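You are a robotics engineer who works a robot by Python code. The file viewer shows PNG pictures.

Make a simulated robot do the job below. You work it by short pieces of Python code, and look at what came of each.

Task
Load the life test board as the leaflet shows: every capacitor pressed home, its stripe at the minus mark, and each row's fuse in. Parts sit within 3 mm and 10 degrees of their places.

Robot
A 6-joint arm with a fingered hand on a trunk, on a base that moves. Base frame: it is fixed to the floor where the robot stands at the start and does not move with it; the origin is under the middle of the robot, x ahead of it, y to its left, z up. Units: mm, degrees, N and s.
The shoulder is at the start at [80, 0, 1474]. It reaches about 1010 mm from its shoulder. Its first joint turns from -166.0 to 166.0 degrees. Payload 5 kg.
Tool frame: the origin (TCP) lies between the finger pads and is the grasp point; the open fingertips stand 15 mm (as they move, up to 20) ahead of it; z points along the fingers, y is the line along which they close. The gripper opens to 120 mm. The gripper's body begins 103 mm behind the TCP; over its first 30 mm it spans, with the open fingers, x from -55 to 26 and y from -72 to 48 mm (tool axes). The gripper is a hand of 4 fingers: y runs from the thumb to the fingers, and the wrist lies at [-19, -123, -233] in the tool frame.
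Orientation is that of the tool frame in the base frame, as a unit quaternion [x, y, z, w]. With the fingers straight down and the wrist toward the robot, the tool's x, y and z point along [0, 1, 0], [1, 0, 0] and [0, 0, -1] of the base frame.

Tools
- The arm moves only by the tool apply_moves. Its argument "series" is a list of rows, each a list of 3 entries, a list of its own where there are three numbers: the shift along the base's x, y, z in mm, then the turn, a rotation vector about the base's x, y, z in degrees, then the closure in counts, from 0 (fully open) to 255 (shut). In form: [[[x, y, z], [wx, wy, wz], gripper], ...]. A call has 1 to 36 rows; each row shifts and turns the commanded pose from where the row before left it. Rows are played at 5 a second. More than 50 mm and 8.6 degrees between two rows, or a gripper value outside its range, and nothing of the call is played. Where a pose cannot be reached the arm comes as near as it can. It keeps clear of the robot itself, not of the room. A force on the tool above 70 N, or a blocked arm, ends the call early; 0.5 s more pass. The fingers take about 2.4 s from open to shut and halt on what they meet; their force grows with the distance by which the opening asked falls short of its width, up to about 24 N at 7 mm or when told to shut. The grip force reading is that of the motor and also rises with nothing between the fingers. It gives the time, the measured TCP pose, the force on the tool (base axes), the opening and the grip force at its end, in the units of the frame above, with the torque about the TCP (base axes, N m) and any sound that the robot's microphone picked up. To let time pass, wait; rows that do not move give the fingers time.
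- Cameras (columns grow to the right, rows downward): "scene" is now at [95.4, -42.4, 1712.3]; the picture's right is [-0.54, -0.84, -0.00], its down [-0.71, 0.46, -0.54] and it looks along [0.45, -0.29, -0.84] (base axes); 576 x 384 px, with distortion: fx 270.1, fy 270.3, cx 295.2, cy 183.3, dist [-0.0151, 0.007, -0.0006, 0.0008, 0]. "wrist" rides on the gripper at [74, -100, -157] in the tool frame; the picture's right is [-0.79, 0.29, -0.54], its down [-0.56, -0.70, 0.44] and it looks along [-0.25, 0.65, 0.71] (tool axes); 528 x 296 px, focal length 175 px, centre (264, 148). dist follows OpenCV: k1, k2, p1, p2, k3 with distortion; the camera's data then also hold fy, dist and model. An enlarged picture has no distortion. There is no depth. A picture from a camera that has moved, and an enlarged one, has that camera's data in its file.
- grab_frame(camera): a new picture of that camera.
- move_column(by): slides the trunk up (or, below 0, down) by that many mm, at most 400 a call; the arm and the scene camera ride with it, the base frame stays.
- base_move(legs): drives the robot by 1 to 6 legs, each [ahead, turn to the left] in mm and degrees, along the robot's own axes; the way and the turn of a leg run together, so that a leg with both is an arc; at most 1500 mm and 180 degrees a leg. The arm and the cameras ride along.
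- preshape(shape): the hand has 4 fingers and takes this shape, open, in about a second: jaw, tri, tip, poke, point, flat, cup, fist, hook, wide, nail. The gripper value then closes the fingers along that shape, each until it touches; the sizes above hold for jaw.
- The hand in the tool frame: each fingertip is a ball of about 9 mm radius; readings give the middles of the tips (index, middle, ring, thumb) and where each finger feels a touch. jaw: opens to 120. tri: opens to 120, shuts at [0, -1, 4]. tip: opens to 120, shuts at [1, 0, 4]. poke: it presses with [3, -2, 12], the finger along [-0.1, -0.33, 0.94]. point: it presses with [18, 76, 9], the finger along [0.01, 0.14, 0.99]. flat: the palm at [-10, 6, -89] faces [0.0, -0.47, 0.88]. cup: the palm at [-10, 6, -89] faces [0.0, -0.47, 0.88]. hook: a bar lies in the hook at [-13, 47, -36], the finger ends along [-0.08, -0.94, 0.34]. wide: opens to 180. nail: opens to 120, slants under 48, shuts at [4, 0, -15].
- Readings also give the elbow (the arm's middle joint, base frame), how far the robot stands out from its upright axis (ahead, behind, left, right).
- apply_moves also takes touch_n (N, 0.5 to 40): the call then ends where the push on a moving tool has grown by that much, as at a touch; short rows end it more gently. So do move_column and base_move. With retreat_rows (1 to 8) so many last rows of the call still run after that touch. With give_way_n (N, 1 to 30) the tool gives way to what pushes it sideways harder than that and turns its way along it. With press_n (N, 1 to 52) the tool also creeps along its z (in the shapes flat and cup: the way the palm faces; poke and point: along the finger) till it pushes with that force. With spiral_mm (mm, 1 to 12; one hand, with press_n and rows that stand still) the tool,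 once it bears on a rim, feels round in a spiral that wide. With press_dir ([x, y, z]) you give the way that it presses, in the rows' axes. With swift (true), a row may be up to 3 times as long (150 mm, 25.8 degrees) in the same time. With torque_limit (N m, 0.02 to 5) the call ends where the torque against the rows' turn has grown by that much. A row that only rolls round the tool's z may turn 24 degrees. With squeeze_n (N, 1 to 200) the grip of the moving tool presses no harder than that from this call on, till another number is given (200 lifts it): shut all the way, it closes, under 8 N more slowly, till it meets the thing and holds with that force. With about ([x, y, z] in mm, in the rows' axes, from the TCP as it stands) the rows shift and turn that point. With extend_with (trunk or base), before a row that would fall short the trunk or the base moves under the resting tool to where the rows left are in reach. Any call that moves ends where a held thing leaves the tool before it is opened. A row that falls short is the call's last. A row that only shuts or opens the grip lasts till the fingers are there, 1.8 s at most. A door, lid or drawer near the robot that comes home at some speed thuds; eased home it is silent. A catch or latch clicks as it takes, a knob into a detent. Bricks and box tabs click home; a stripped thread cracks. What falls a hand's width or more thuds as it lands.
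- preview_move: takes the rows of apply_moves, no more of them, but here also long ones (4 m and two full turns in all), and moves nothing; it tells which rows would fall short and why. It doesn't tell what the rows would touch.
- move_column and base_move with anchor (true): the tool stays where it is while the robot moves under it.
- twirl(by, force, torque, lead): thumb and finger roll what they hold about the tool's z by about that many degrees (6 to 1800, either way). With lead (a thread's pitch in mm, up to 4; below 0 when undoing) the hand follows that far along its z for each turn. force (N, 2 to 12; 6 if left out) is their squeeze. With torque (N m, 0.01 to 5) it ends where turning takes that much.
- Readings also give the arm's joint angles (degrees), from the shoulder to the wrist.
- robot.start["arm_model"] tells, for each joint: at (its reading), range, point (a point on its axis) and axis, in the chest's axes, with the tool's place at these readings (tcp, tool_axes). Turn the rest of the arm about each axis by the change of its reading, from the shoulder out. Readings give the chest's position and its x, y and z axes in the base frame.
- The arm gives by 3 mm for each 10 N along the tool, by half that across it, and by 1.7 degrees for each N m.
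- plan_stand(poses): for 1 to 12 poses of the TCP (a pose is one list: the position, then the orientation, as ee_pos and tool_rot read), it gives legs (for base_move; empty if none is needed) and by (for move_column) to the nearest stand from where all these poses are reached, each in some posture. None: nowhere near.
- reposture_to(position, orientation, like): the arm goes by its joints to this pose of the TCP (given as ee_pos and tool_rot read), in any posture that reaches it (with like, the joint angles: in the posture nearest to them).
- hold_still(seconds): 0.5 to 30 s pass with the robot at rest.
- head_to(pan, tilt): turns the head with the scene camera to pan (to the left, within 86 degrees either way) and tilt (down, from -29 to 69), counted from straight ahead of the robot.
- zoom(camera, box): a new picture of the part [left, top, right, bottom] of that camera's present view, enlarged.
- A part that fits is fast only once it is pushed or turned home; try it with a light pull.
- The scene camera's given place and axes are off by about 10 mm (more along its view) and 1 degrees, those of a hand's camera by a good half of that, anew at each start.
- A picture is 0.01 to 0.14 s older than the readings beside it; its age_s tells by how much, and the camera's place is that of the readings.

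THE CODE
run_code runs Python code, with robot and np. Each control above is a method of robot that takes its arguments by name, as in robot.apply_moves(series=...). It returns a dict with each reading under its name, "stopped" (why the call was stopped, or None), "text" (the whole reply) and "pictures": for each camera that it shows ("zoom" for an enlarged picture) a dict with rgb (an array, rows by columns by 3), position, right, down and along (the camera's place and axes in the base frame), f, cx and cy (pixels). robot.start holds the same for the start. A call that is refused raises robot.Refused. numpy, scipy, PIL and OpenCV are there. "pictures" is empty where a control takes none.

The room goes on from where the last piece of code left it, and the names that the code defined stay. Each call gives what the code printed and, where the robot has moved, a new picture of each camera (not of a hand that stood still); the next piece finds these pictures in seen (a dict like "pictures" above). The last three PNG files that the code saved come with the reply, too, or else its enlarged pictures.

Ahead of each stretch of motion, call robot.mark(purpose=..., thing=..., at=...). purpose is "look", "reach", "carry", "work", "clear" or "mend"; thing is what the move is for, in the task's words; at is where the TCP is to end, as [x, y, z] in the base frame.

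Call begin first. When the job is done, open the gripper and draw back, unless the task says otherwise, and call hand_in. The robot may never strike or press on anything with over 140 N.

Request:
begin()

```text
The code runs in /workdir/runs/start0.
time: 0.0
ee_pos: [100.2, -571.2, 1043.3]
tool_rot: [0.707, 0.707, 0.0, 0.0]
ft_force: [-0.1, 0.6, 0.2]
wrist_torque: [-0.02, 0.03, -0.02]
gripper_width: 119.6
grasp_force: 0.1
shape: jaw
fingertips: [[8.4, 68.3, 3.6], [-14.3, 69.1, 6.0], [-35.6, 69.7, -0.6], [0.3, -69.4, 2.7]]
joint angles: [99.8, 36.5, 0.0, 77.9, 40.9, -115.1, -82.1]
elbow: [34.4, -269.4, 1169.8]
trunk travel left (down, up): [-754.0, 86.0]
robot x, y, heading: [-1.5, 1.9, -0.1]
stands out: [296.0, 296.0, 338.0, 638.0]
chest position: [-1.1, 0.2, 1475.0]
chest axes: [[1.0, 0.0, 0.0], [0.0, 1.0, 0.0002], [0.0, -0.0002, 1.0]]
head pan, tilt: [-32.7, 57.4]
at 0 s; pictures: scene, wrist
```

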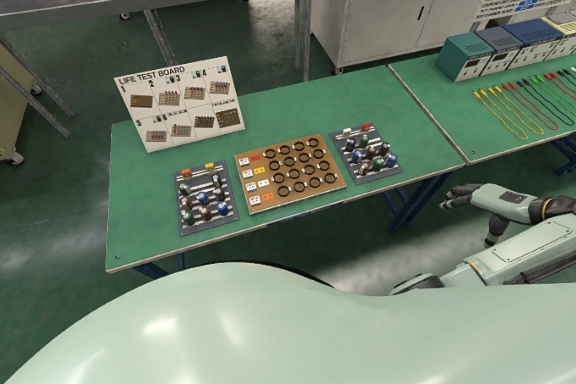

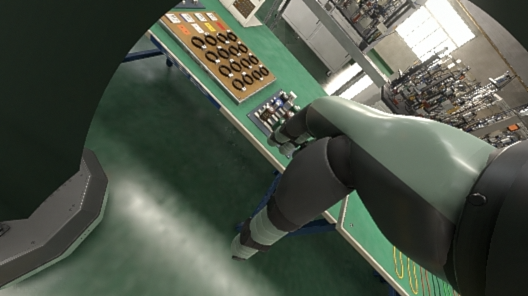

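```python
from PIL import Image
print(robot.start.keys())
for k,v in robot.start.items():
    if k not in('pictures','text'): print(k,v)
for k,p in robot.start['pictures'].items():
    print(k,{a:b for a,b in p.items() if a!='rgb'})
z=robot.zoom(camera='scene',box=[105,50,255,155])
p=z['pictures']['zoom']; print(p['rgb'].shape,{a:b for a,b in p.items() if a!='rgb'})
Image.fromarray(p['rgb']).save('leaf.png')
z=robot.zoom(camera='scene',box=[225,125,355,220]); Image.fromarray(z['pictures']['zoom']['rgb']).save('board.png')
```

```text
dict_keys(['stopped', 'text', 'time', 'ee_pos', 'tool_rot', 'ft_force', 'wrist_torque', 'gripper_width', 'grasp_force', 'shape', 'fingertips', 'joint angles', 'elbow', 'trunk travel left (down, up)', 'robot x, y, heading', 'stands out', 'chest position', 'chest axes', 'head pan, tilt', 'pictures', 'arm_model'])
stopped None
time 0.0
ee_pos [100.2, -571.2, 1043.3]
tool_rot [0.707, 0.707, 0.0, 0.0]
ft_force [-0.1, 0.6, 0.2]
wrist_torque [-0.02, 0.03, -0.02]
gripper_width 119.6
grasp_force 0.1
shape jaw
fingertips [[8.4, 68.3, 3.6], [-14.3, 69.1, 6.0], [-35.6, 69.7, -0.6], [0.3, -69.4, 2.7]]
joint angles [99.8, 36.5, 0.0, 77.9, 40.9, -115.1, -82.1]
elbow [34.4, -269.4, 1169.8]
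trunk travel left (down, up) [-754.0, 86.0]
robot x, y, heading [-1.5, 1.9, -0.1]
stands out [296.0, 296.0, 338.0, 638.0]
chest position [-1.1, 0.2, 1475.0]
chest axes [[1.0, 0.0, 0.0], [0.0, 1.0, 0.0002], [0.0, -0.0002, 1.0]]
head pan, tilt [-32.7, 57.4]
arm_model {'at': [99.83, 36.54, 0.0, 77.91, 40.89, -115.1, -82.08], 'range': [[-164.0, 164.0], [-66.0, 124.0], [0.0, 0.0], [2.0, 147.0], [-164.0, 164.0], [-115.0, 115.0], [-172.0, 172.0]], 'point': [[80.0, 0.3, 105.1], [80.0, 0.3, 0.1], [67.6, -71.4, -98.0], [33.3, -269.2, -303.9], [13.6, -382.6, -294.1], [-22.3, -589.8, -198.4], [19.8, -589.9, -254.3]], 'axis': [[0.0, -0.0002, -1.0], [-0.9853, 0.1708, -0.0001], [0.0, 0.0, 0.0], [-0.9853, 0.1708, -0.0001], [-0.1555, -0.8969, 0.4141], [-0.7911, -0.138, -0.5959], [0.6017, -0.0001, -0.7988]], 'slides': [False, False, False, False, False, False, False], 'tcp': [100.6, -570.4, -431.4], 'tool_axes': [[-0.0001, 1.0, -0.0002], [1.0, 0.0001, -0.0002], [-0.0002, -0.0002, -1.0]]}
scene {'position': array([  95.4,  -42.4, 1712.3]), 'right': array([-5.409e-01, -8.411e-01, -2.000e-04]), 'down': array([-0.7085,  0.4558, -0.5388]), 'along': array([ 0.4533, -0.2914, -0.8424]), 'f': 270.1, 'cx': 295.2, 'cy': 183.3, 'fy': 270.3, 'dist': array([-0.0151,  0.007 , -0.0006,  0.0008,  0.    ]), 'model': 'radial', 'age_s': 0.094}
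wrist {'position': array([ 4.0000e-01, -4.9590e+02,  1.1991e+03]), 'right': array([ 0.2877, -0.7901,  0.5413]), 'down': array([-0.7009, -0.5588, -0.4432]), 'along': array([ 0.6527, -0.2519, -0.7146]), 'f': 175.3, 'cx': 264.0, 'cy': 148.0, 'age_s': 0.097}
(384, 576, 3) {'position': array([  95.4,  -42.4, 1712.3]), 'right': array([-5.409e-01, -8.411e-01, -2.000e-04]), 'down': array([-0.7085,  0.4558, -0.5388]), 'along': array([ 0.4533, -0.2914, -0.8424]), 'f': 980.3, 'cx': 709.1, 'cy': 486.7, 'age_s': 0.094}
at 0 s; pictures: leaf.png, board.png
```

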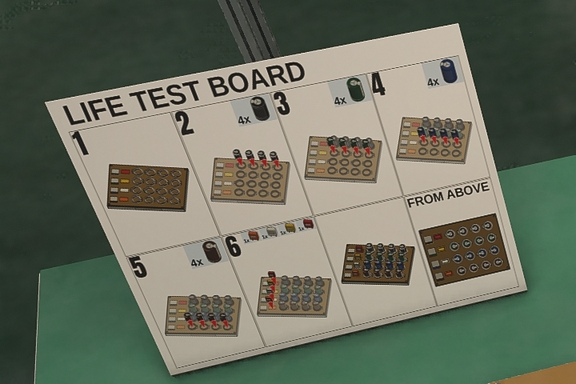

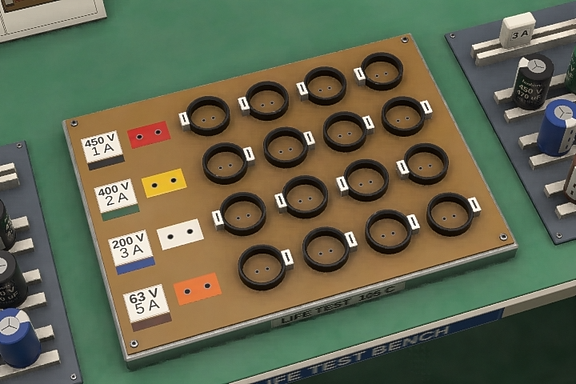

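```python
def Z(box,name,cam='scene',sc=1):
    z=robot.zoom(camera=cam,box=box); p=z['pictures']['zoom']
    im=Image.fromarray(p['rgb'])
    if sc!=1: im=im.resize((int(im.width*sc),int(im.height*sc)),Image.LANCZOS)
    if name: im.save(name)
    return p
pL=Z([160,155,256,240],'trayL.png',sc=2)
pR=Z([320,118,416,188],'trayR.png',sc=2)
pleaf=Z([175,55,250,135],'leaf1.png',sc=2)
```

```text
at 0 s; pictures: trayL.png, trayR.png, leaf1.png
```

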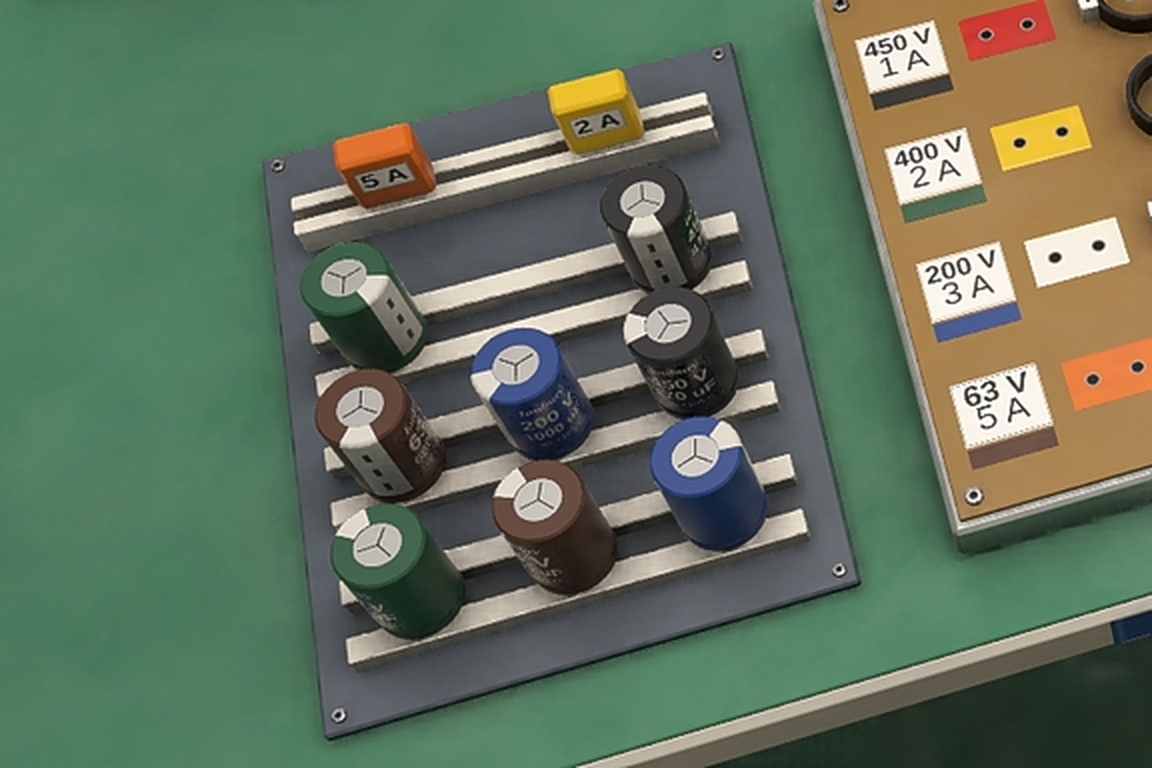

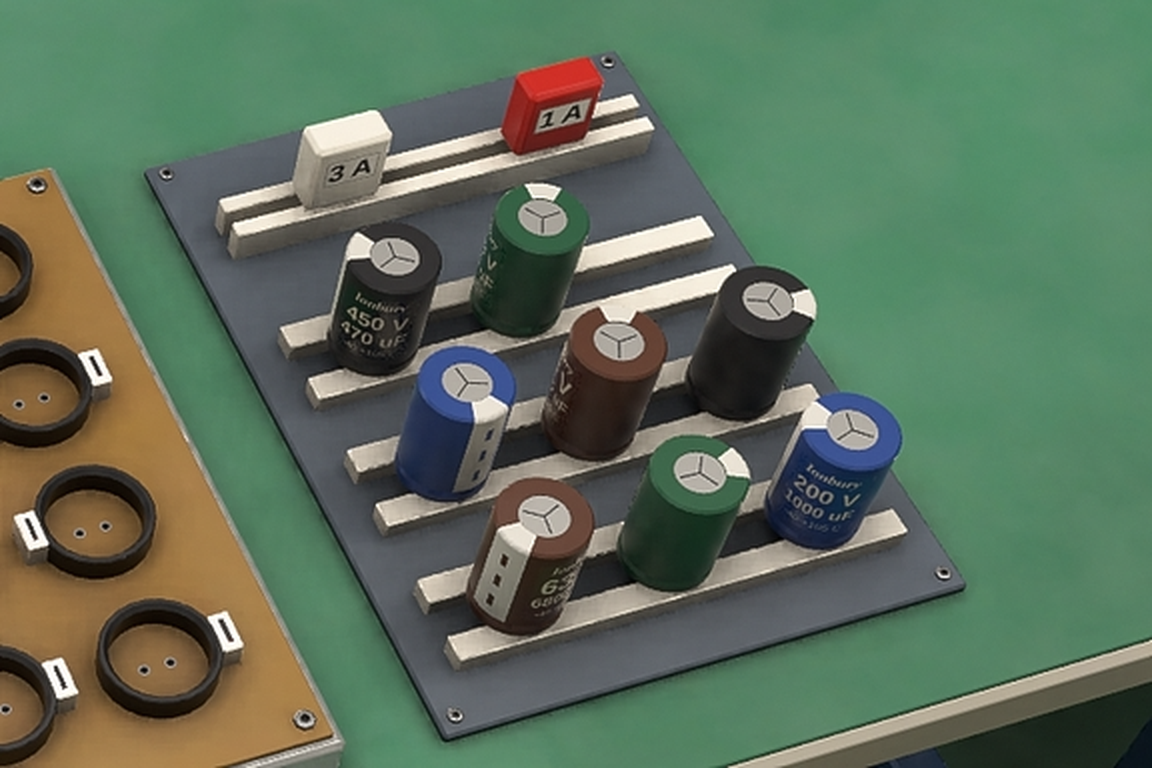

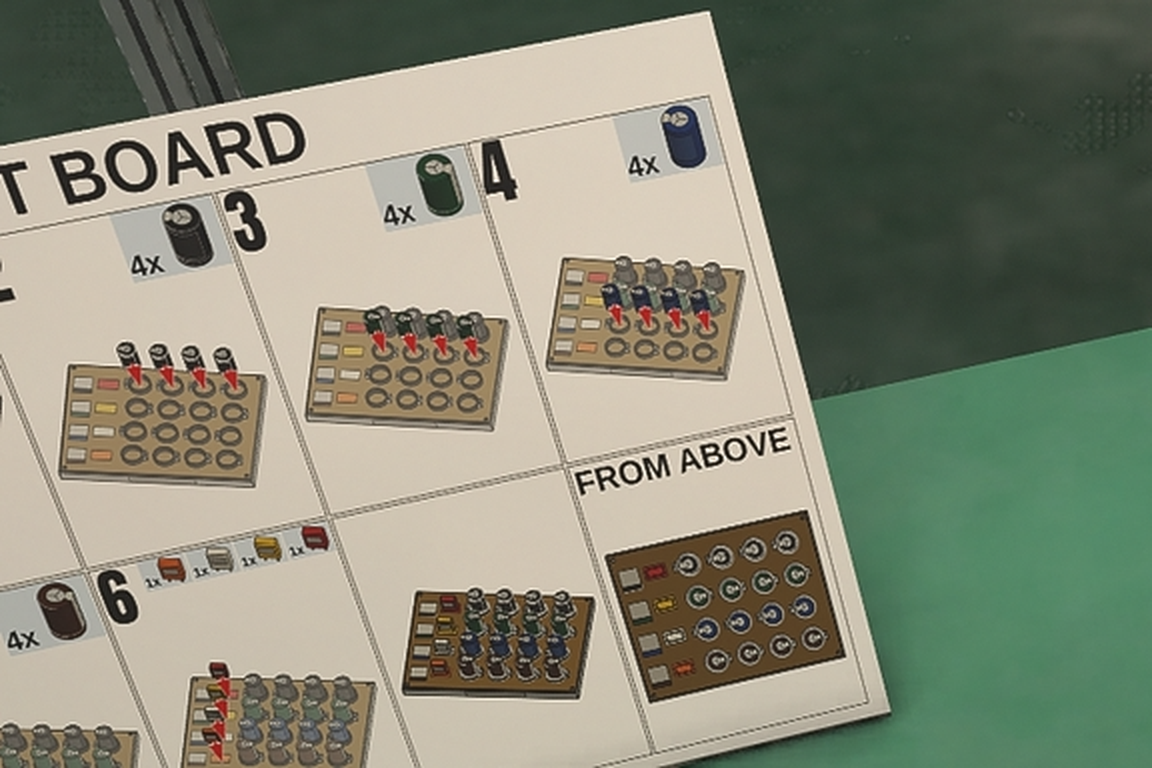

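```python
p=Z([208,103,246,133],'leaf2.png',sc=2)
p=Z([130,100,215,150],'leaf3.png',sc=2)
pw=Z([160,0,330,160],'wr.png',cam='wrist',sc=2)
print(pw['rgb'].shape,{a:b for a,b in pw.items() if a!='rgb'})
```

```text
(296, 528, 3) {'position': array([ 4.0000e-01, -4.9590e+02,  1.1991e+03]), 'right': array([ 0.2877, -0.7901,  0.5413]), 'down': array([-0.7009, -0.5588, -0.4432]), 'along': array([ 0.6527, -0.2519, -0.7146]), 'f': 324.4, 'cx': 299.1, 'cy': 273.8, 'age_s': 0.097}
at 0 s; pictures: leaf2.png, leaf3.png, wr.png
```

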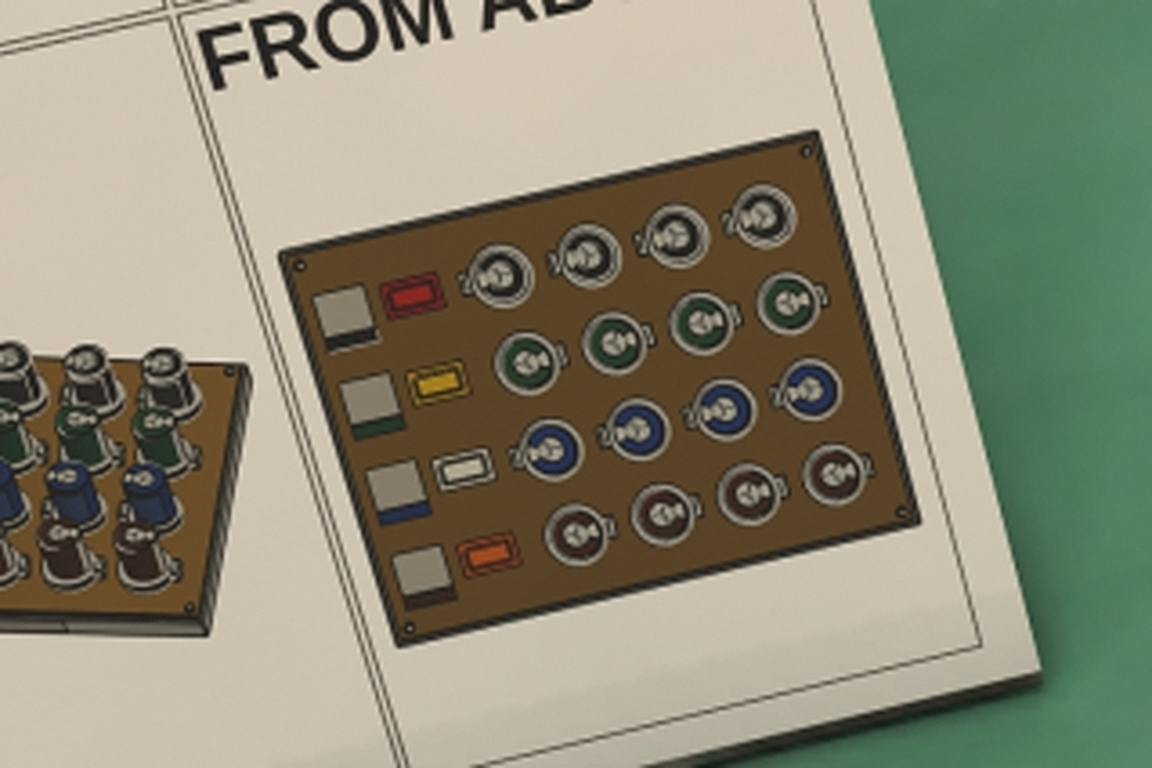

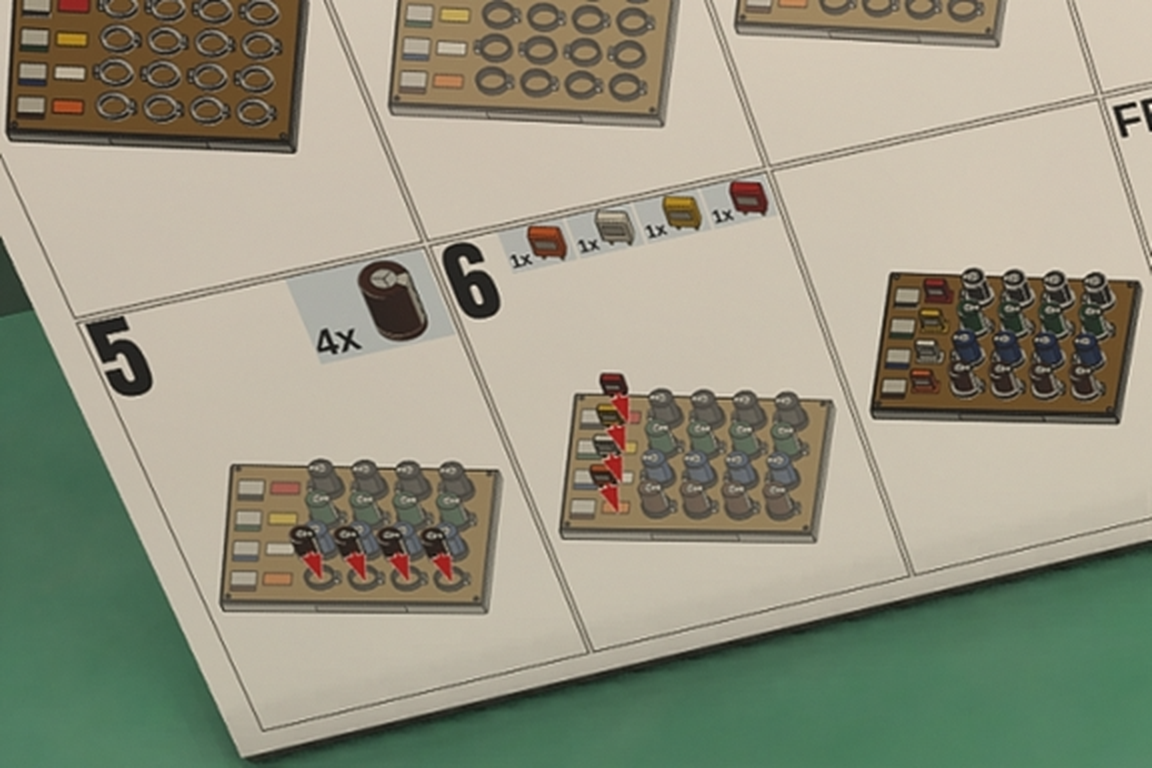

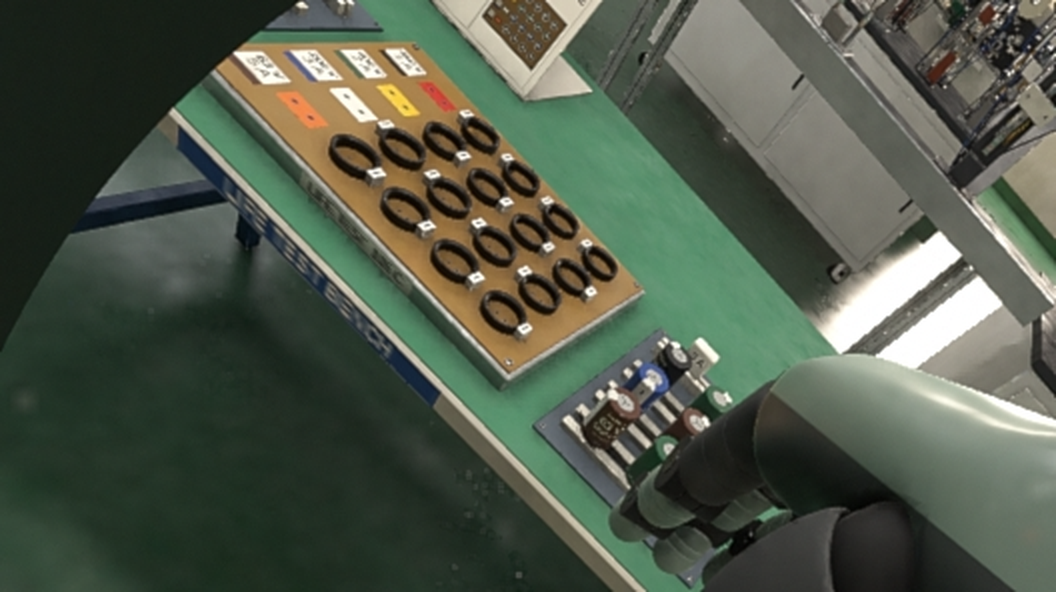

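```python
import cv2
from scipy.spatial.transform import Rotation as Rot
np.set_printoptions(precision=2,suppress=True,linewidth=160)
def ray(p,u,v):
    if 'dist' in p:
        K=np.array([[p['f'],0,p['cx']],[0,p.get('fy',p['f']),p['cy']],[0,0,1]])
        x,y=cv2.undistortPoints(np.array([[[u,v]]],float),K,np.array(p['dist']))[0,0]
    else: x,y=(u-p['cx'])/p['f'],(v-p['cy'])/p['f']
    d=p['along']+x*p['right']+y*p['down']; return np.array(p['position'],float),d/np.linalg.norm(d)
def onz(p,u,v,z):
    o,d=ray(p,u,v); return o+d*(z-o[2])/d[2]
def tri(rays):
    A=np.zeros((3,3));b=np.zeros(3)
    for o,d in rays:
        M=np.eye(3)-np.outer(d,d);A+=M;b+=M@o
    X=np.linalg.solve(A,b)
    return X,[float(np.linalg.norm(np.cross(X-o,d))) for o,d in rays]
def proj(p,X):
    X=np.asarray(X,float)-p['position']; z=X@p['along']
    return np.stack([p['cx']+p['f']*(X@p['right'])/z,p['cy']+p['f']*(X@p['down'])/z],-1)
pB=Z([225,125,355,220],None)
for a,b in [((503,237),(509,362)),((405,40),(636,289)),((74,123),(414,46))]:
    print(tri([ray(pB,*a),ray(pw,b[0]/2,b[1]/2)]))
print(tri([ray(pR,455/2,715/2),ray(pw,543/2,426/2)]))
```

```text
(array([ 460.44, -492.79,  833.09]), [8.989845288219477, 8.989845288219204])
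(array([ 720.86, -561.5 ,  824.08]), [12.1423830915596, 12.142383091559514])
(array([ 809.83, -211.09,  825.33]), [10.923387390046603, 10.92338739004648])
(array([ 439.94, -548.19,  815.9 ]), [9.274380286592315, 9.27438028659234])
at 0 s; pictures: 010_zoom.png
```

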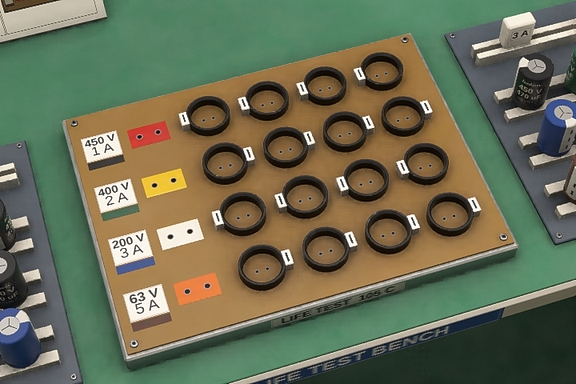

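```python
S0=robot.start['pictures']['scene']
for n,a in dict(FL=(74,123),FR=(405,40),NR=(503,237),NL=(134,343)).items(): print(n,onz(pB,*a,828))
for n,a in dict(FL=(277,165),FR=(717,54),NR=(839,569),NL=(338,715)).items(): print('L',n,onz(pL,a[0]/2,a[1]/2,812))
for n,a in dict(FL=(166,174),FR=(607,61),NR=(943,573),NL=(455,715)).items(): print('R',n,onz(pR,a[0]/2,a[1]/2,812))
for a in [(107,271),(466,165),(112,124),(388,65)]: print('table',onz(S0,*a,808))
for a in [(148,152),(245,128)]: print('leaf',onz(S0,*a,808))
for a in [(208,115),(266,100),(324,85),(381,70),(225,162),(242,212),(262,266),(450,213)]: print('ring',onz(pB,*a,838))
capsL=dict(g1=(344,277),k1=(642,199),n1=(360,407),b1=(515,364),k2=(668,323),g2=(378,545),n2=(538,499),b2=(694,455))
capsR=dict(k3=(394,256),g3=(542,216),b3=(466,383),n3=(618,341),k4=(769,300),n4=(545,516),g4=(700,472),b4=(853,429))
for n,a in capsL.items(): print(n,onz(pL,a[0]/2,a[1]/2,875))
for n,a in capsR.items(): print(n,onz(pR,a[0]/2,a[1]/2,875))
print(tri([ray(pR,545/2,516/2),ray(pw,626/2,403/2)]))
print(tri([ray(pR,466/2,383/2),ray(pw,655/2,377/2)]))
print(tri([ray(pR,394/2,256/2),ray(pw,678/2,354/2)]))
```

```text
FL [ 817.98 -219.09  828.  ]
FR [ 726.96 -572.51  828.  ]
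NR [ 468.9  -504.24  828.  ]
NL [ 559.79 -152.55  828.  ]
L FL [885.02  31.86 812.  ]
L FR [ 835.38 -161.07  812.  ]
L NR [567.85 -92.58 812.  ]
L NL [617.38 100.45 812.  ]
R FL [ 715.23 -630.    812.  ]
R FR [ 666.12 -824.59  812.  ]
R NR [ 397.8  -753.54  812.  ]
R NL [ 447.58 -559.93  812.  ]
table [629.37 356.26 808.  ]
table [  272.75 -1002.69   808.  ]
table [1319.39  186.09  808.  ]
table [  957.7  -1207.75   808.  ]
leaf [1060.28   92.66  808.  ]
leaf [ 958.98 -324.28  808.  ]
ring [ 744.99 -337.09  838.  ]
ring [ 729.74 -397.39  838.  ]
ring [ 714.21 -458.86  838.  ]
ring [ 698.94 -520.63  838.  ]
ring [ 684.02 -321.52  838.  ]
ring [ 623.47 -305.03  838.  ]
ring [ 561.17 -289.58  838.  ]
ring [ 513.98 -473.1   838.  ]
g1 [761.27  22.48 875.  ]
k1 [731.17 -94.91 875.  ]
n1 [699.77  38.35 875.  ]
b1 [685.2  -20.36 875.  ]
k2 [669.87 -79.31 875.  ]
g2 [638.55  53.77 875.  ]
n2 [623.99  -4.89 875.  ]
b2 [609.14 -63.22 875.  ]
k3 [ 592.77 -635.74  875.  ]
g3 [ 578.1  -695.28  875.  ]
b3 [ 531.34 -619.14  875.  ]
n3 [ 516.45 -678.6   875.  ]
k4 [ 501.11 -738.61  875.  ]
n4 [ 470.1  -603.84  875.  ]
g4 [ 455.18 -662.85  875.  ]
b4 [ 440.   -722.14  875.  ]
(array([ 465.32, -593.97,  872.26]), [10.286095171319829, 10.286095171320058])
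(array([ 527.06, -609.41,  871.21]), [10.588080930846491, 10.588080930846328])
(array([ 587.38, -623.63,  871.33]), [12.398236884466419, 12.398236884466606])
at 0 s; pictures: none, as the robot has not moved
```

```python
def tiles(x0,y0,x1,y1,cam='scene',w=96,h=64,ov=8):
    out=[]
    nx=max(1,int(np.ceil((x1-x0-ov)/(w-ov)))); ny=max(1,int(np.ceil((y1-y0-ov)/(h-ov))))
    for y in np.linspace(y0,max(y0,y1-h),ny):
        for x in np.linspace(x0,max(x0,x1-w),nx):
            out.append(robot.zoom(camera=cam,box=[int(x),int(y),int(x)+w,int(y)+h])['pictures']['zoom'])
    return out
T0=tiles(168,116,412,242)
print(len(T0),T0[0]['f'])
TH=np.radians(-14.6)
U=np.array([np.cos(TH),np.sin(TH),0]);V=np.array([-np.sin(TH),np.cos(TH),0])
def b2w(u,v,z): return U*u+V*v+np.array([0,0,z])
def w2b(X): X=np.asarray(X); return np.array([X@U,X@V,X[2]])
def ortho(T,z,u0,u1,v0,v1,s=2.0):
    # image: up = +u, left = +v
    us=u1-np.arange(int((u1-u0)*s))/s; vs=v1-np.arange(int((v1-v0)*s))/s
    P=us[:,None,None]*U+vs[None,:,None]*V+np.array([0,0,z])
    out=np.zeros(P.shape,np.uint8);best=np.zeros(P.shape[:2])
    for p in T:
        q=proj(p,P).astype(np.float32);H,W=p['rgb'].shape[:2]
        m=np.minimum(np.minimum(q[...,0],W-1-q[...,0]),np.minimum(q[...,1],H-1-q[...,1]))
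        im=cv2.remap(np.ascontiguousarray(p['rgb']),q[...,0],q[...,1],cv2.INTER_CUBIC)
        k=m>best;out[k]=im[k];best[k]=m[k]
    return out
Image.fromarray(ortho(T0,875,540,880,-640,270,1.6)).save('o_top.png')
Image.fromarray(ortho(T0,828,560,880,-390,20,3)).save('o_board.png')
for i,p in enumerate(T0): print(i,p['f'],p['cx'],p['cy'])
```

```text
9 1610.3
0 1610.3 762.0 402.9
1 1618.8 319.5 403.7
2 1617.4 -124.9 403.3
3 1611.7 762.1 217.5
4 1619.5 319.3 217.7
5 1617.4 -124.9 217.3
6 1610.3 762.0 31.9
7 1617.4 319.3 31.7
8 1616.0 -124.7 31.6
at 0 s; pictures: o_top.png, o_board.png
```

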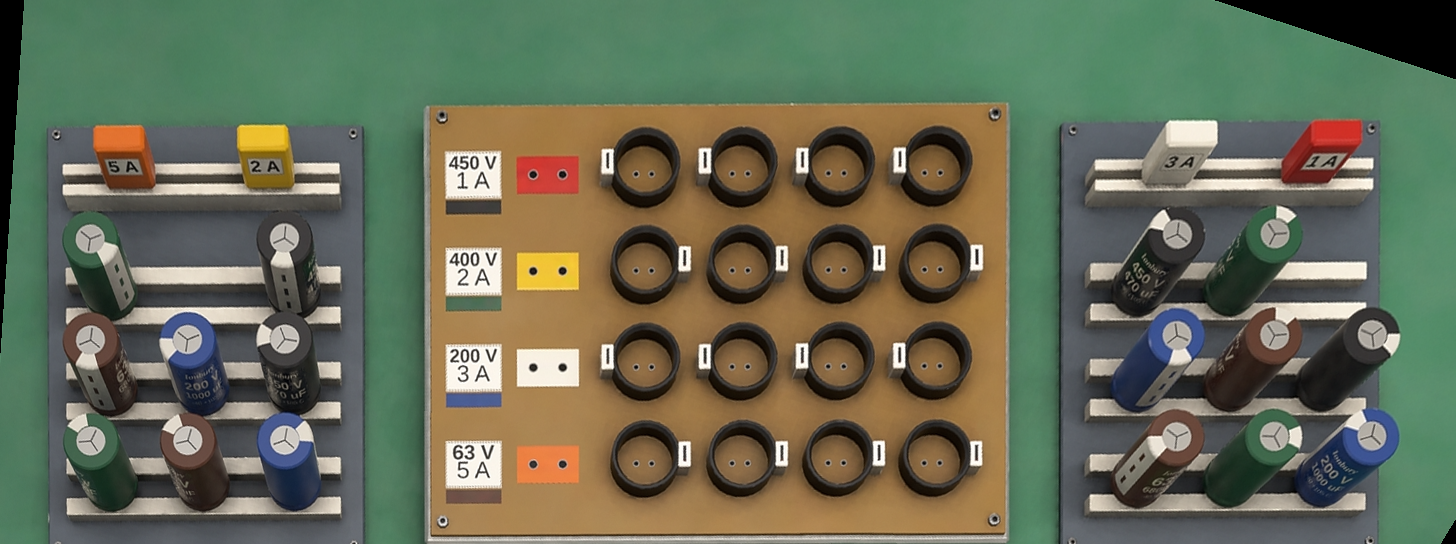

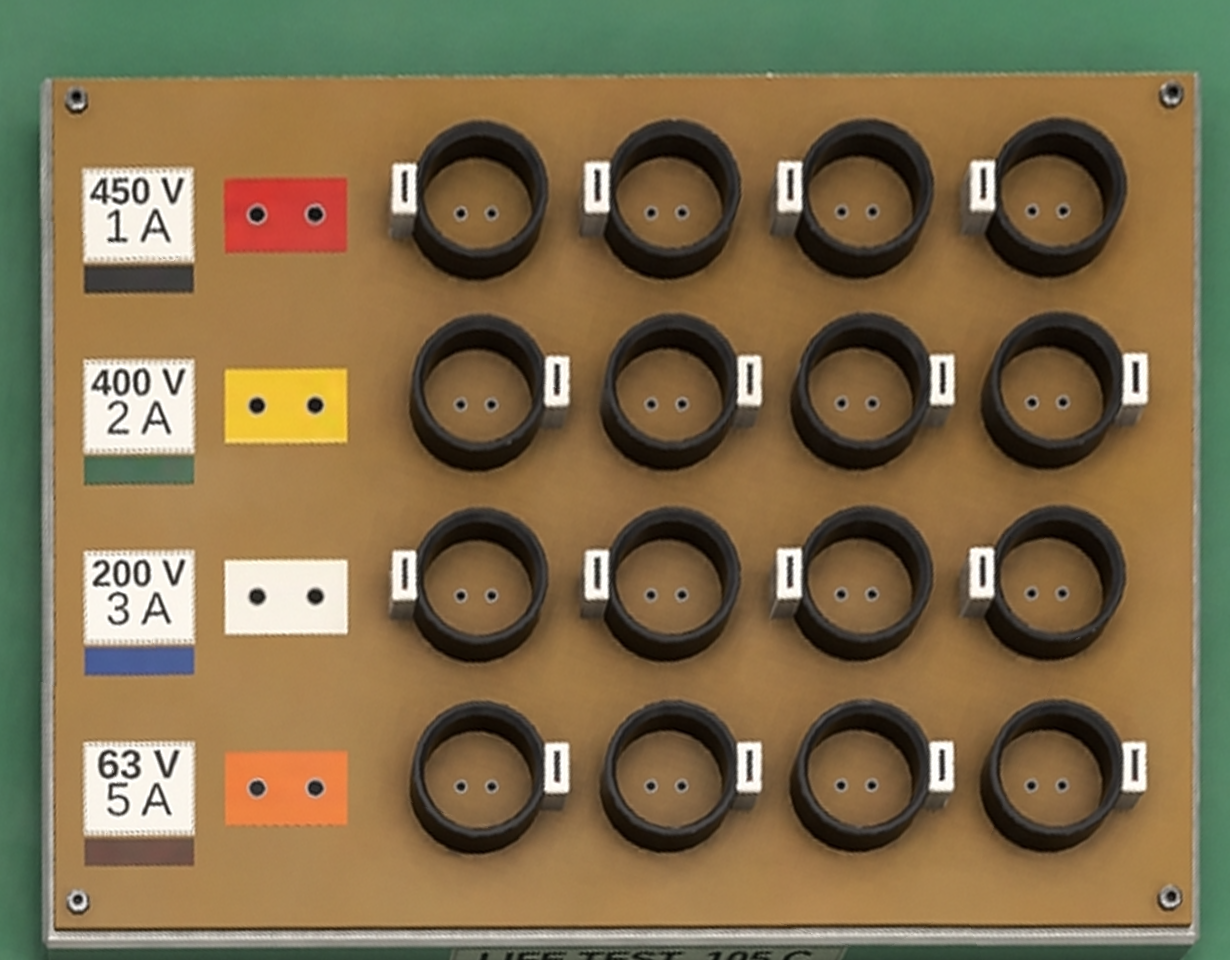

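```python
from scipy.optimize import least_squares
AM=robot.start['arm_model']
JI=[0,1,3,4,5,6]
q0=np.array(AM['at'])[JI]; PT=np.array(AM['point'])[JI]; AX=np.array(AM['axis'])[JI]; AX/=np.linalg.norm(AX,axis=1)[:,None]
RNG=np.array(AM['range'])[JI]
def fk(q):
    R=np.eye(3);t=np.zeros(3);pts=[]
    for i in range(6):
        pts.append(R@PT[i]+t)
        Ri=Rot.from_rotvec(AX[i]*np.radians(q[i]-q0[i])).as_matrix()
        t=t+R@(PT[i]-Ri@PT[i]);R=R@Ri
    return R@np.array(AM['tcp'])+t,R@np.array(AM['tool_axes']).T,pts
def ik(p,R,qi):
    def f(q):
        a,b,_=fk(q);return np.r_[a-p,200*Rot.from_matrix(b@R.T).as_rotvec()]
    r=least_squares(f,qi,x_scale=10)
    return r.x,np.linalg.norm(r.fun)
RD=np.array([[0,1,0],[1,0,0],[0,0,-1.]]).T
def Rz(a): return Rot.from_euler('z',a,degrees=True).as_matrix()
def test(u0,v0,zc,pts,yaws):
    for n,(u,v,z) in pts.items():
        p=np.array([u-u0,v-v0,z-zc]);row=[]
        qn,e=ik(p,RD,np.array([0,30,80,0,-60,-50.]))
        for sgn in(-1,1):
            q=qn.copy();last=0
            for y in range(0,181,15):
                q,e=ik(p,Rz(sgn*y)@RD,q)
                if e>1 or (q<RNG[:,0]).any() or (q>RNG[:,1]).any(): break
                last=sgn*y
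            row.append((last,'reach' if e>1 else np.round(q).astype(int).tolist()))
        print(n,np.round(qn),row)
pts=dict(Lnear=(604,213,870),Lfar=(732,213,870),Rnear=(606,-588,870),Rfar=(732,-526,870),Bnl=(618,-140,870),Bfr=(809,-330,870),Bfl=(809,-140,870),fR=(800,-570,860))
for u0,v0,zc in[(100,-186,1475),(150,-186,1475),(120,-186,1400)]:
    print(u0,v0,zc);test(u0,v0,zc,pts,None)
# chest occlusion
for a in [(200,265),(230,262),(280,268),(330,285)]: print(w2b(onz(S0,*a,830)),onz(S0,*a,830))
```

```text
100 -186 1475
Lnear [-52.  15.  83. -29. -75.  53.] [(-75, 'reach'), (150, 'reach')]
Lfar [-41.  29.  61. -26. -64.  48.] [(-45, 'reach'), (90, 'reach')]
Rnear [ 54.  20.  76.  30. -74. -57.] [(-165, 'reach'), (60, 'reach')]
Rfar [ 40.  27.  65.  25. -64. -45.] [(-120, 'reach'), (45, 'reach')]
Bnl [ -5.  -9. 111.  -3. -66.   5.] [(-90, [-21, 15, 84, -34, -118, 115]), (105, [6, 20, 76, 33, -116, -116])]
Bfr [ 18.  22.  73.  12. -60. -21.] [(-105, 'reach'), (60, 'reach')]
Bfl [ -3.  18.  79.  -2. -60.   3.] [(-90, 'reach'), (90, 'reach')]
fR [ 39.  48.  26.  31. -47. -55.] [(-75, 'reach'), (0, 'reach')]
150 -186 1475
Lnear [-57.  11.  89. -31. -79.  57.] [(-105, 'reach'), (180, [-40, 51, 21, 23, -101, -141])]
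Lfar [-45.  23.  72. -27. -69.  49.] [(-60, 'reach'), (105, 'reach')]
Rnear [ 59.  16.  82.  32. -79. -60.] [(-180, [37, 42, 39, -23, -110, 140]), (75, 'reach')]
Rfar [ 43.  21.  75.  26. -69. -47.] [(-150, 'reach'), (60, 'reach')]
Bnl [ -6. -16. 117.  -4. -65.   6.] [(-90, [-23, 8, 93, -34, -121, 115]), (105, [6, 13, 87, 34, -119, -115])]
Bfr [ 20.  15.  83.  13. -64. -22.] [(-135, 'reach'), (75, 'reach')]
Bfl [ -3.  11.  89.  -2. -63.   4.] [(-120, 'reach'), (105, 'reach')]
fR [ 42.  36.  49.  28. -58. -52.] [(-105, 'reach'), (15, 'reach')]
120 -186 1400
Lnear [-53.  15.  96. -29. -87.  49.] [(-60, [-55, 38, 59, -31, -119, 120]), (180, [-38, 50, 35, 24, -114, -137])]
Lfar [-43.  27.  78. -25. -77.  42.] [(-60, 'reach'), (120, 'reach')]
Rnear [ 56.  20.  89.  30. -87. -52.] [(-150, [34, 39, 57, -31, -118, 121]), (105, 'reach')]
Rfar [ 41.  25.  81.  24. -77. -41.] [(-150, 'reach'), (60, 'reach')]
Bnl [ -5.  -9. 125.  -3. -79.   5.] [(-75, [-23, 9, 104, -41, -122, 93]), (90, [8, 15, 96, 40, -121, -95])]
Bfr [ 19.  20.  88.  12. -73. -18.] [(-135, 'reach'), (90, 'reach')]
Bfl [ -3.  17.  94.  -2. -73.   3.] [(-120, 'reach'), (120, 'reach')]
fR [ 40.  38.  56.  25. -67. -45.] [(-105, 'reach'), (30, 'reach')]
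[435.75 200.87 830.  ] [472.31  84.54 830.  ]
[415.2  105.75 830.  ] [428.45  -2.32 830.  ]
[345.76 -44.58 830.  ] [ 323.35 -130.3   830.  ]
[ 246.37 -178.4   830.  ] [ 193.45 -234.74  830.  ]
at 0 s; pictures: none, as the robot has not moved
```

```python
robot.mark(purpose='look',thing='free floor to the right of the robot',at=[100,-571,1043])
r=robot.head_to(pan=-86,tilt=48)
print(r['text'])
```

```text
time: 1.6
ee_pos: [100.2, -571.2, 1043.2]
tool_rot: [0.707, 0.707, 0.0, 0.0]
ft_force: [-0.3, -0.2, 0.4]
wrist_torque: [-0.03, -0.01, -0.02]
gripper_width: 119.6
grasp_force: 0.1
shape: jaw
fingertips: [[8.4, 68.3, 3.6], [-14.3, 69.1, 6.0], [-35.6, 69.7, -0.6], [0.3, -69.4, 2.7]]
joint angles: [99.8, 36.5, 0.0, 77.9, 40.9, -115.1, -82.1]
elbow: [34.4, -269.4, 1169.8]
trunk travel left (down, up): [-754.0, 86.0]
robot x, y, heading: [-1.5, 1.9, -0.1]
stands out: [296.0, 296.0, 338.0, 638.0]
chest position: [-1.1, 0.2, 1475.0]
chest axes: [[1.0, 0.0, 0.0], [0.0, 1.0, 0.0002], [0.0, -0.0002, 1.0]]
head pan, tilt: [-86.0, 47.9]
at 2 s; pictures: scene, wrist
```

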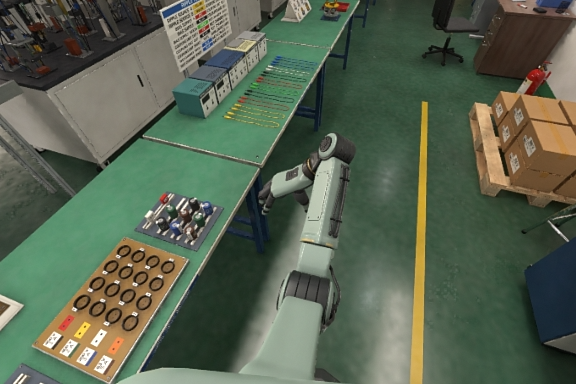

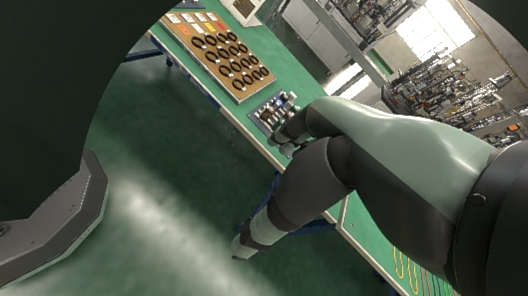

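```python
S1=seen['scene']
print({a:b for a,b in S1.items() if a!='rgb'})
for a in [(527,272),(545,345),(575,235),(530,228)]:
    print(a,[onz(S1,*a,z)[:2] for z in (0,400,800)])
T1=tiles(28,230,196,384)+tiles(130,188,226,252)
print(len(T1))
Z([470,190,576,384],'cart.png')
Image.fromarray(ortho(T1,828,560,880,-640,20,2)).save('o_board.png')
```

```text
{'position': array([  36.2,  -89.2, 1726.1]), 'right': array([-1.  , -0.07,  0.  ]), 'down': array([-0.05,  0.74, -0.67]), 'along': array([ 0.05, -0.67, -0.74]), 'f': 270.1, 'cx': 295.2, 'cy': 183.3, 'fy': 270.3, 'dist': array([-0.02,  0.01, -0.  ,  0.  ,  0.  ]), 'model': 'radial', 'age_s': 0.111}
(527, 272) [array([-1452.4 ,  -954.55]), array([-1107.43,  -754.02]), array([-762.47, -553.48])]
(545, 345) [array([-1337.77,  -520.19]), array([-1019.37,  -420.31]), array([-700.97, -320.44])]
(575, 235) [array([-1948.26, -1272.69]), array([-1488.39,  -998.43]), array([-1028.52,  -724.18])]
(530, 228) [array([-1648.4 , -1312.79]), array([-1258.02, -1029.24]), array([-867.63, -745.69])]
7
at 2 s; pictures: cart.png, o_board.png
```

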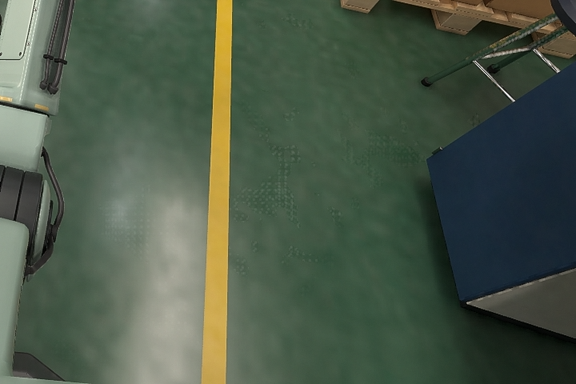

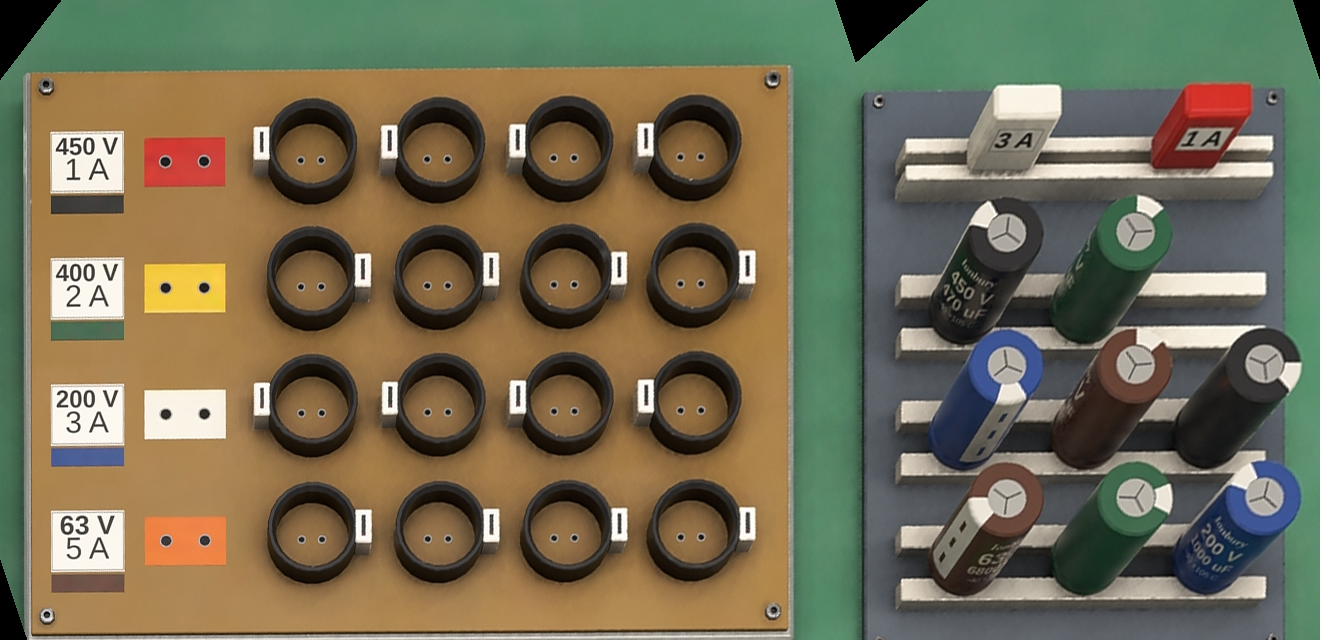

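```python
robot.mark(purpose='reach',thing='stand in front of the life test board',at=[47,-796,1043])
r=robot.base_move(legs=[[0,-66.4],[238,0],[0,51.9]])
print(r['text'])
r=robot.head_to(pan=0,tilt=55)
print(r['text'])
```

```text
time: 9.7
ee_pos: [75.9, -799.9, 1042.9]
tool_rot: [0.781, 0.625, 0.001, 0.0]
ft_force: [-0.3, 1.0, -0.2]
wrist_torque: [0.0, 0.0, 0.03]
gripper_width: 119.7
grasp_force: 0.1
shape: jaw
fingertips: [[8.4, 68.3, 3.6], [-14.3, 69.1, 6.0], [-35.6, 69.7, -0.6], [0.3, -69.4, 2.7]]
joint angles: [99.8, 36.5, 0.0, 78.0, 40.9, -115.2, -82.0]
elbow: [76.9, -492.2, 1172.1]
trunk travel left (down, up): [-754.0, 86.0]
robot x, y, heading: [103.6, -219.9, -12.6]
stands out: [296.0, 296.0, 338.0, 638.0]
chest position: [102.3, -221.4, 1474.1]
chest axes: [[0.9759, -0.2181, 0.0001], [0.2181, 0.9759, 0.0002], [-0.0002, -0.0002, 1.0]]
head pan, tilt: [-86.0, 47.9]
time: 11.7
ee_pos: [75.5, -799.9, 1042.8]
tool_rot: [0.781, 0.624, 0.001, 0.0]
ft_force: [0.3, -0.1, -0.2]
wrist_torque: [0.03, 0.0, 0.01]
gripper_width: 119.7
grasp_force: 0.1
shape: jaw
fingertips: [[8.4, 68.3, 3.6], [-14.3, 69.1, 6.0], [-35.6, 69.7, -0.6], [0.3, -69.4, 2.7]]
joint angles: [99.8, 36.5, 0.0, 78.0, 40.9, -115.2, -82.0]
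elbow: [76.5, -488.5, 1169.6]
trunk travel left (down, up): [-754.0, 86.0]
robot x, y, heading: [103.6, -219.9, -12.7]
stands out: [296.0, 296.0, 338.0, 638.0]
chest position: [102.4, -221.4, 1474.1]
chest axes: [[0.9757, -0.2191, 0.0], [0.2191, 0.9757, 0.0002], [-0.0001, -0.0002, 1.0]]
head pan, tilt: [0.0, 55.0]
at 12 s; pictures: scene, wrist
```

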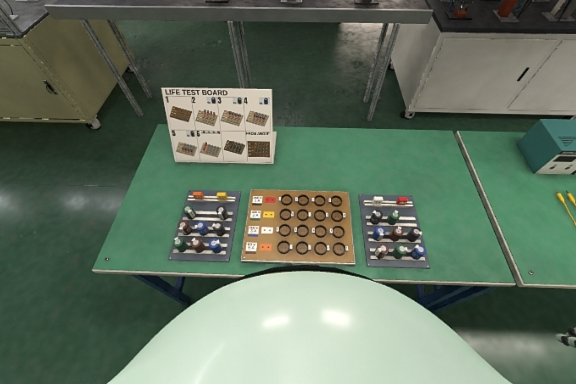

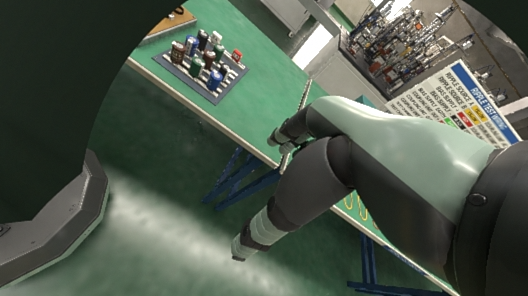

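```python
S2=seen['scene'];W2=seen['wrist'];r2=r
T2=tiles(164,184,436,272)
TW2=tiles(130,0,262,110,cam='wrist',w=88,h=49)
print(len(T2),len(TW2),TW2[0]['f'])
Image.fromarray(ortho(T2,875,560,860,-640,270,1.7)).save('o_top.png')
Image.fromarray(ortho(T2,828,560,880,-390,20,3)).save('o_board.png')
Z([150,20,260,110],'wr.png',cam='wrist',sc=2)
```

```text
6 6 1052.1
at 12 s; pictures: o_top.png, o_board.png, wr.png
```

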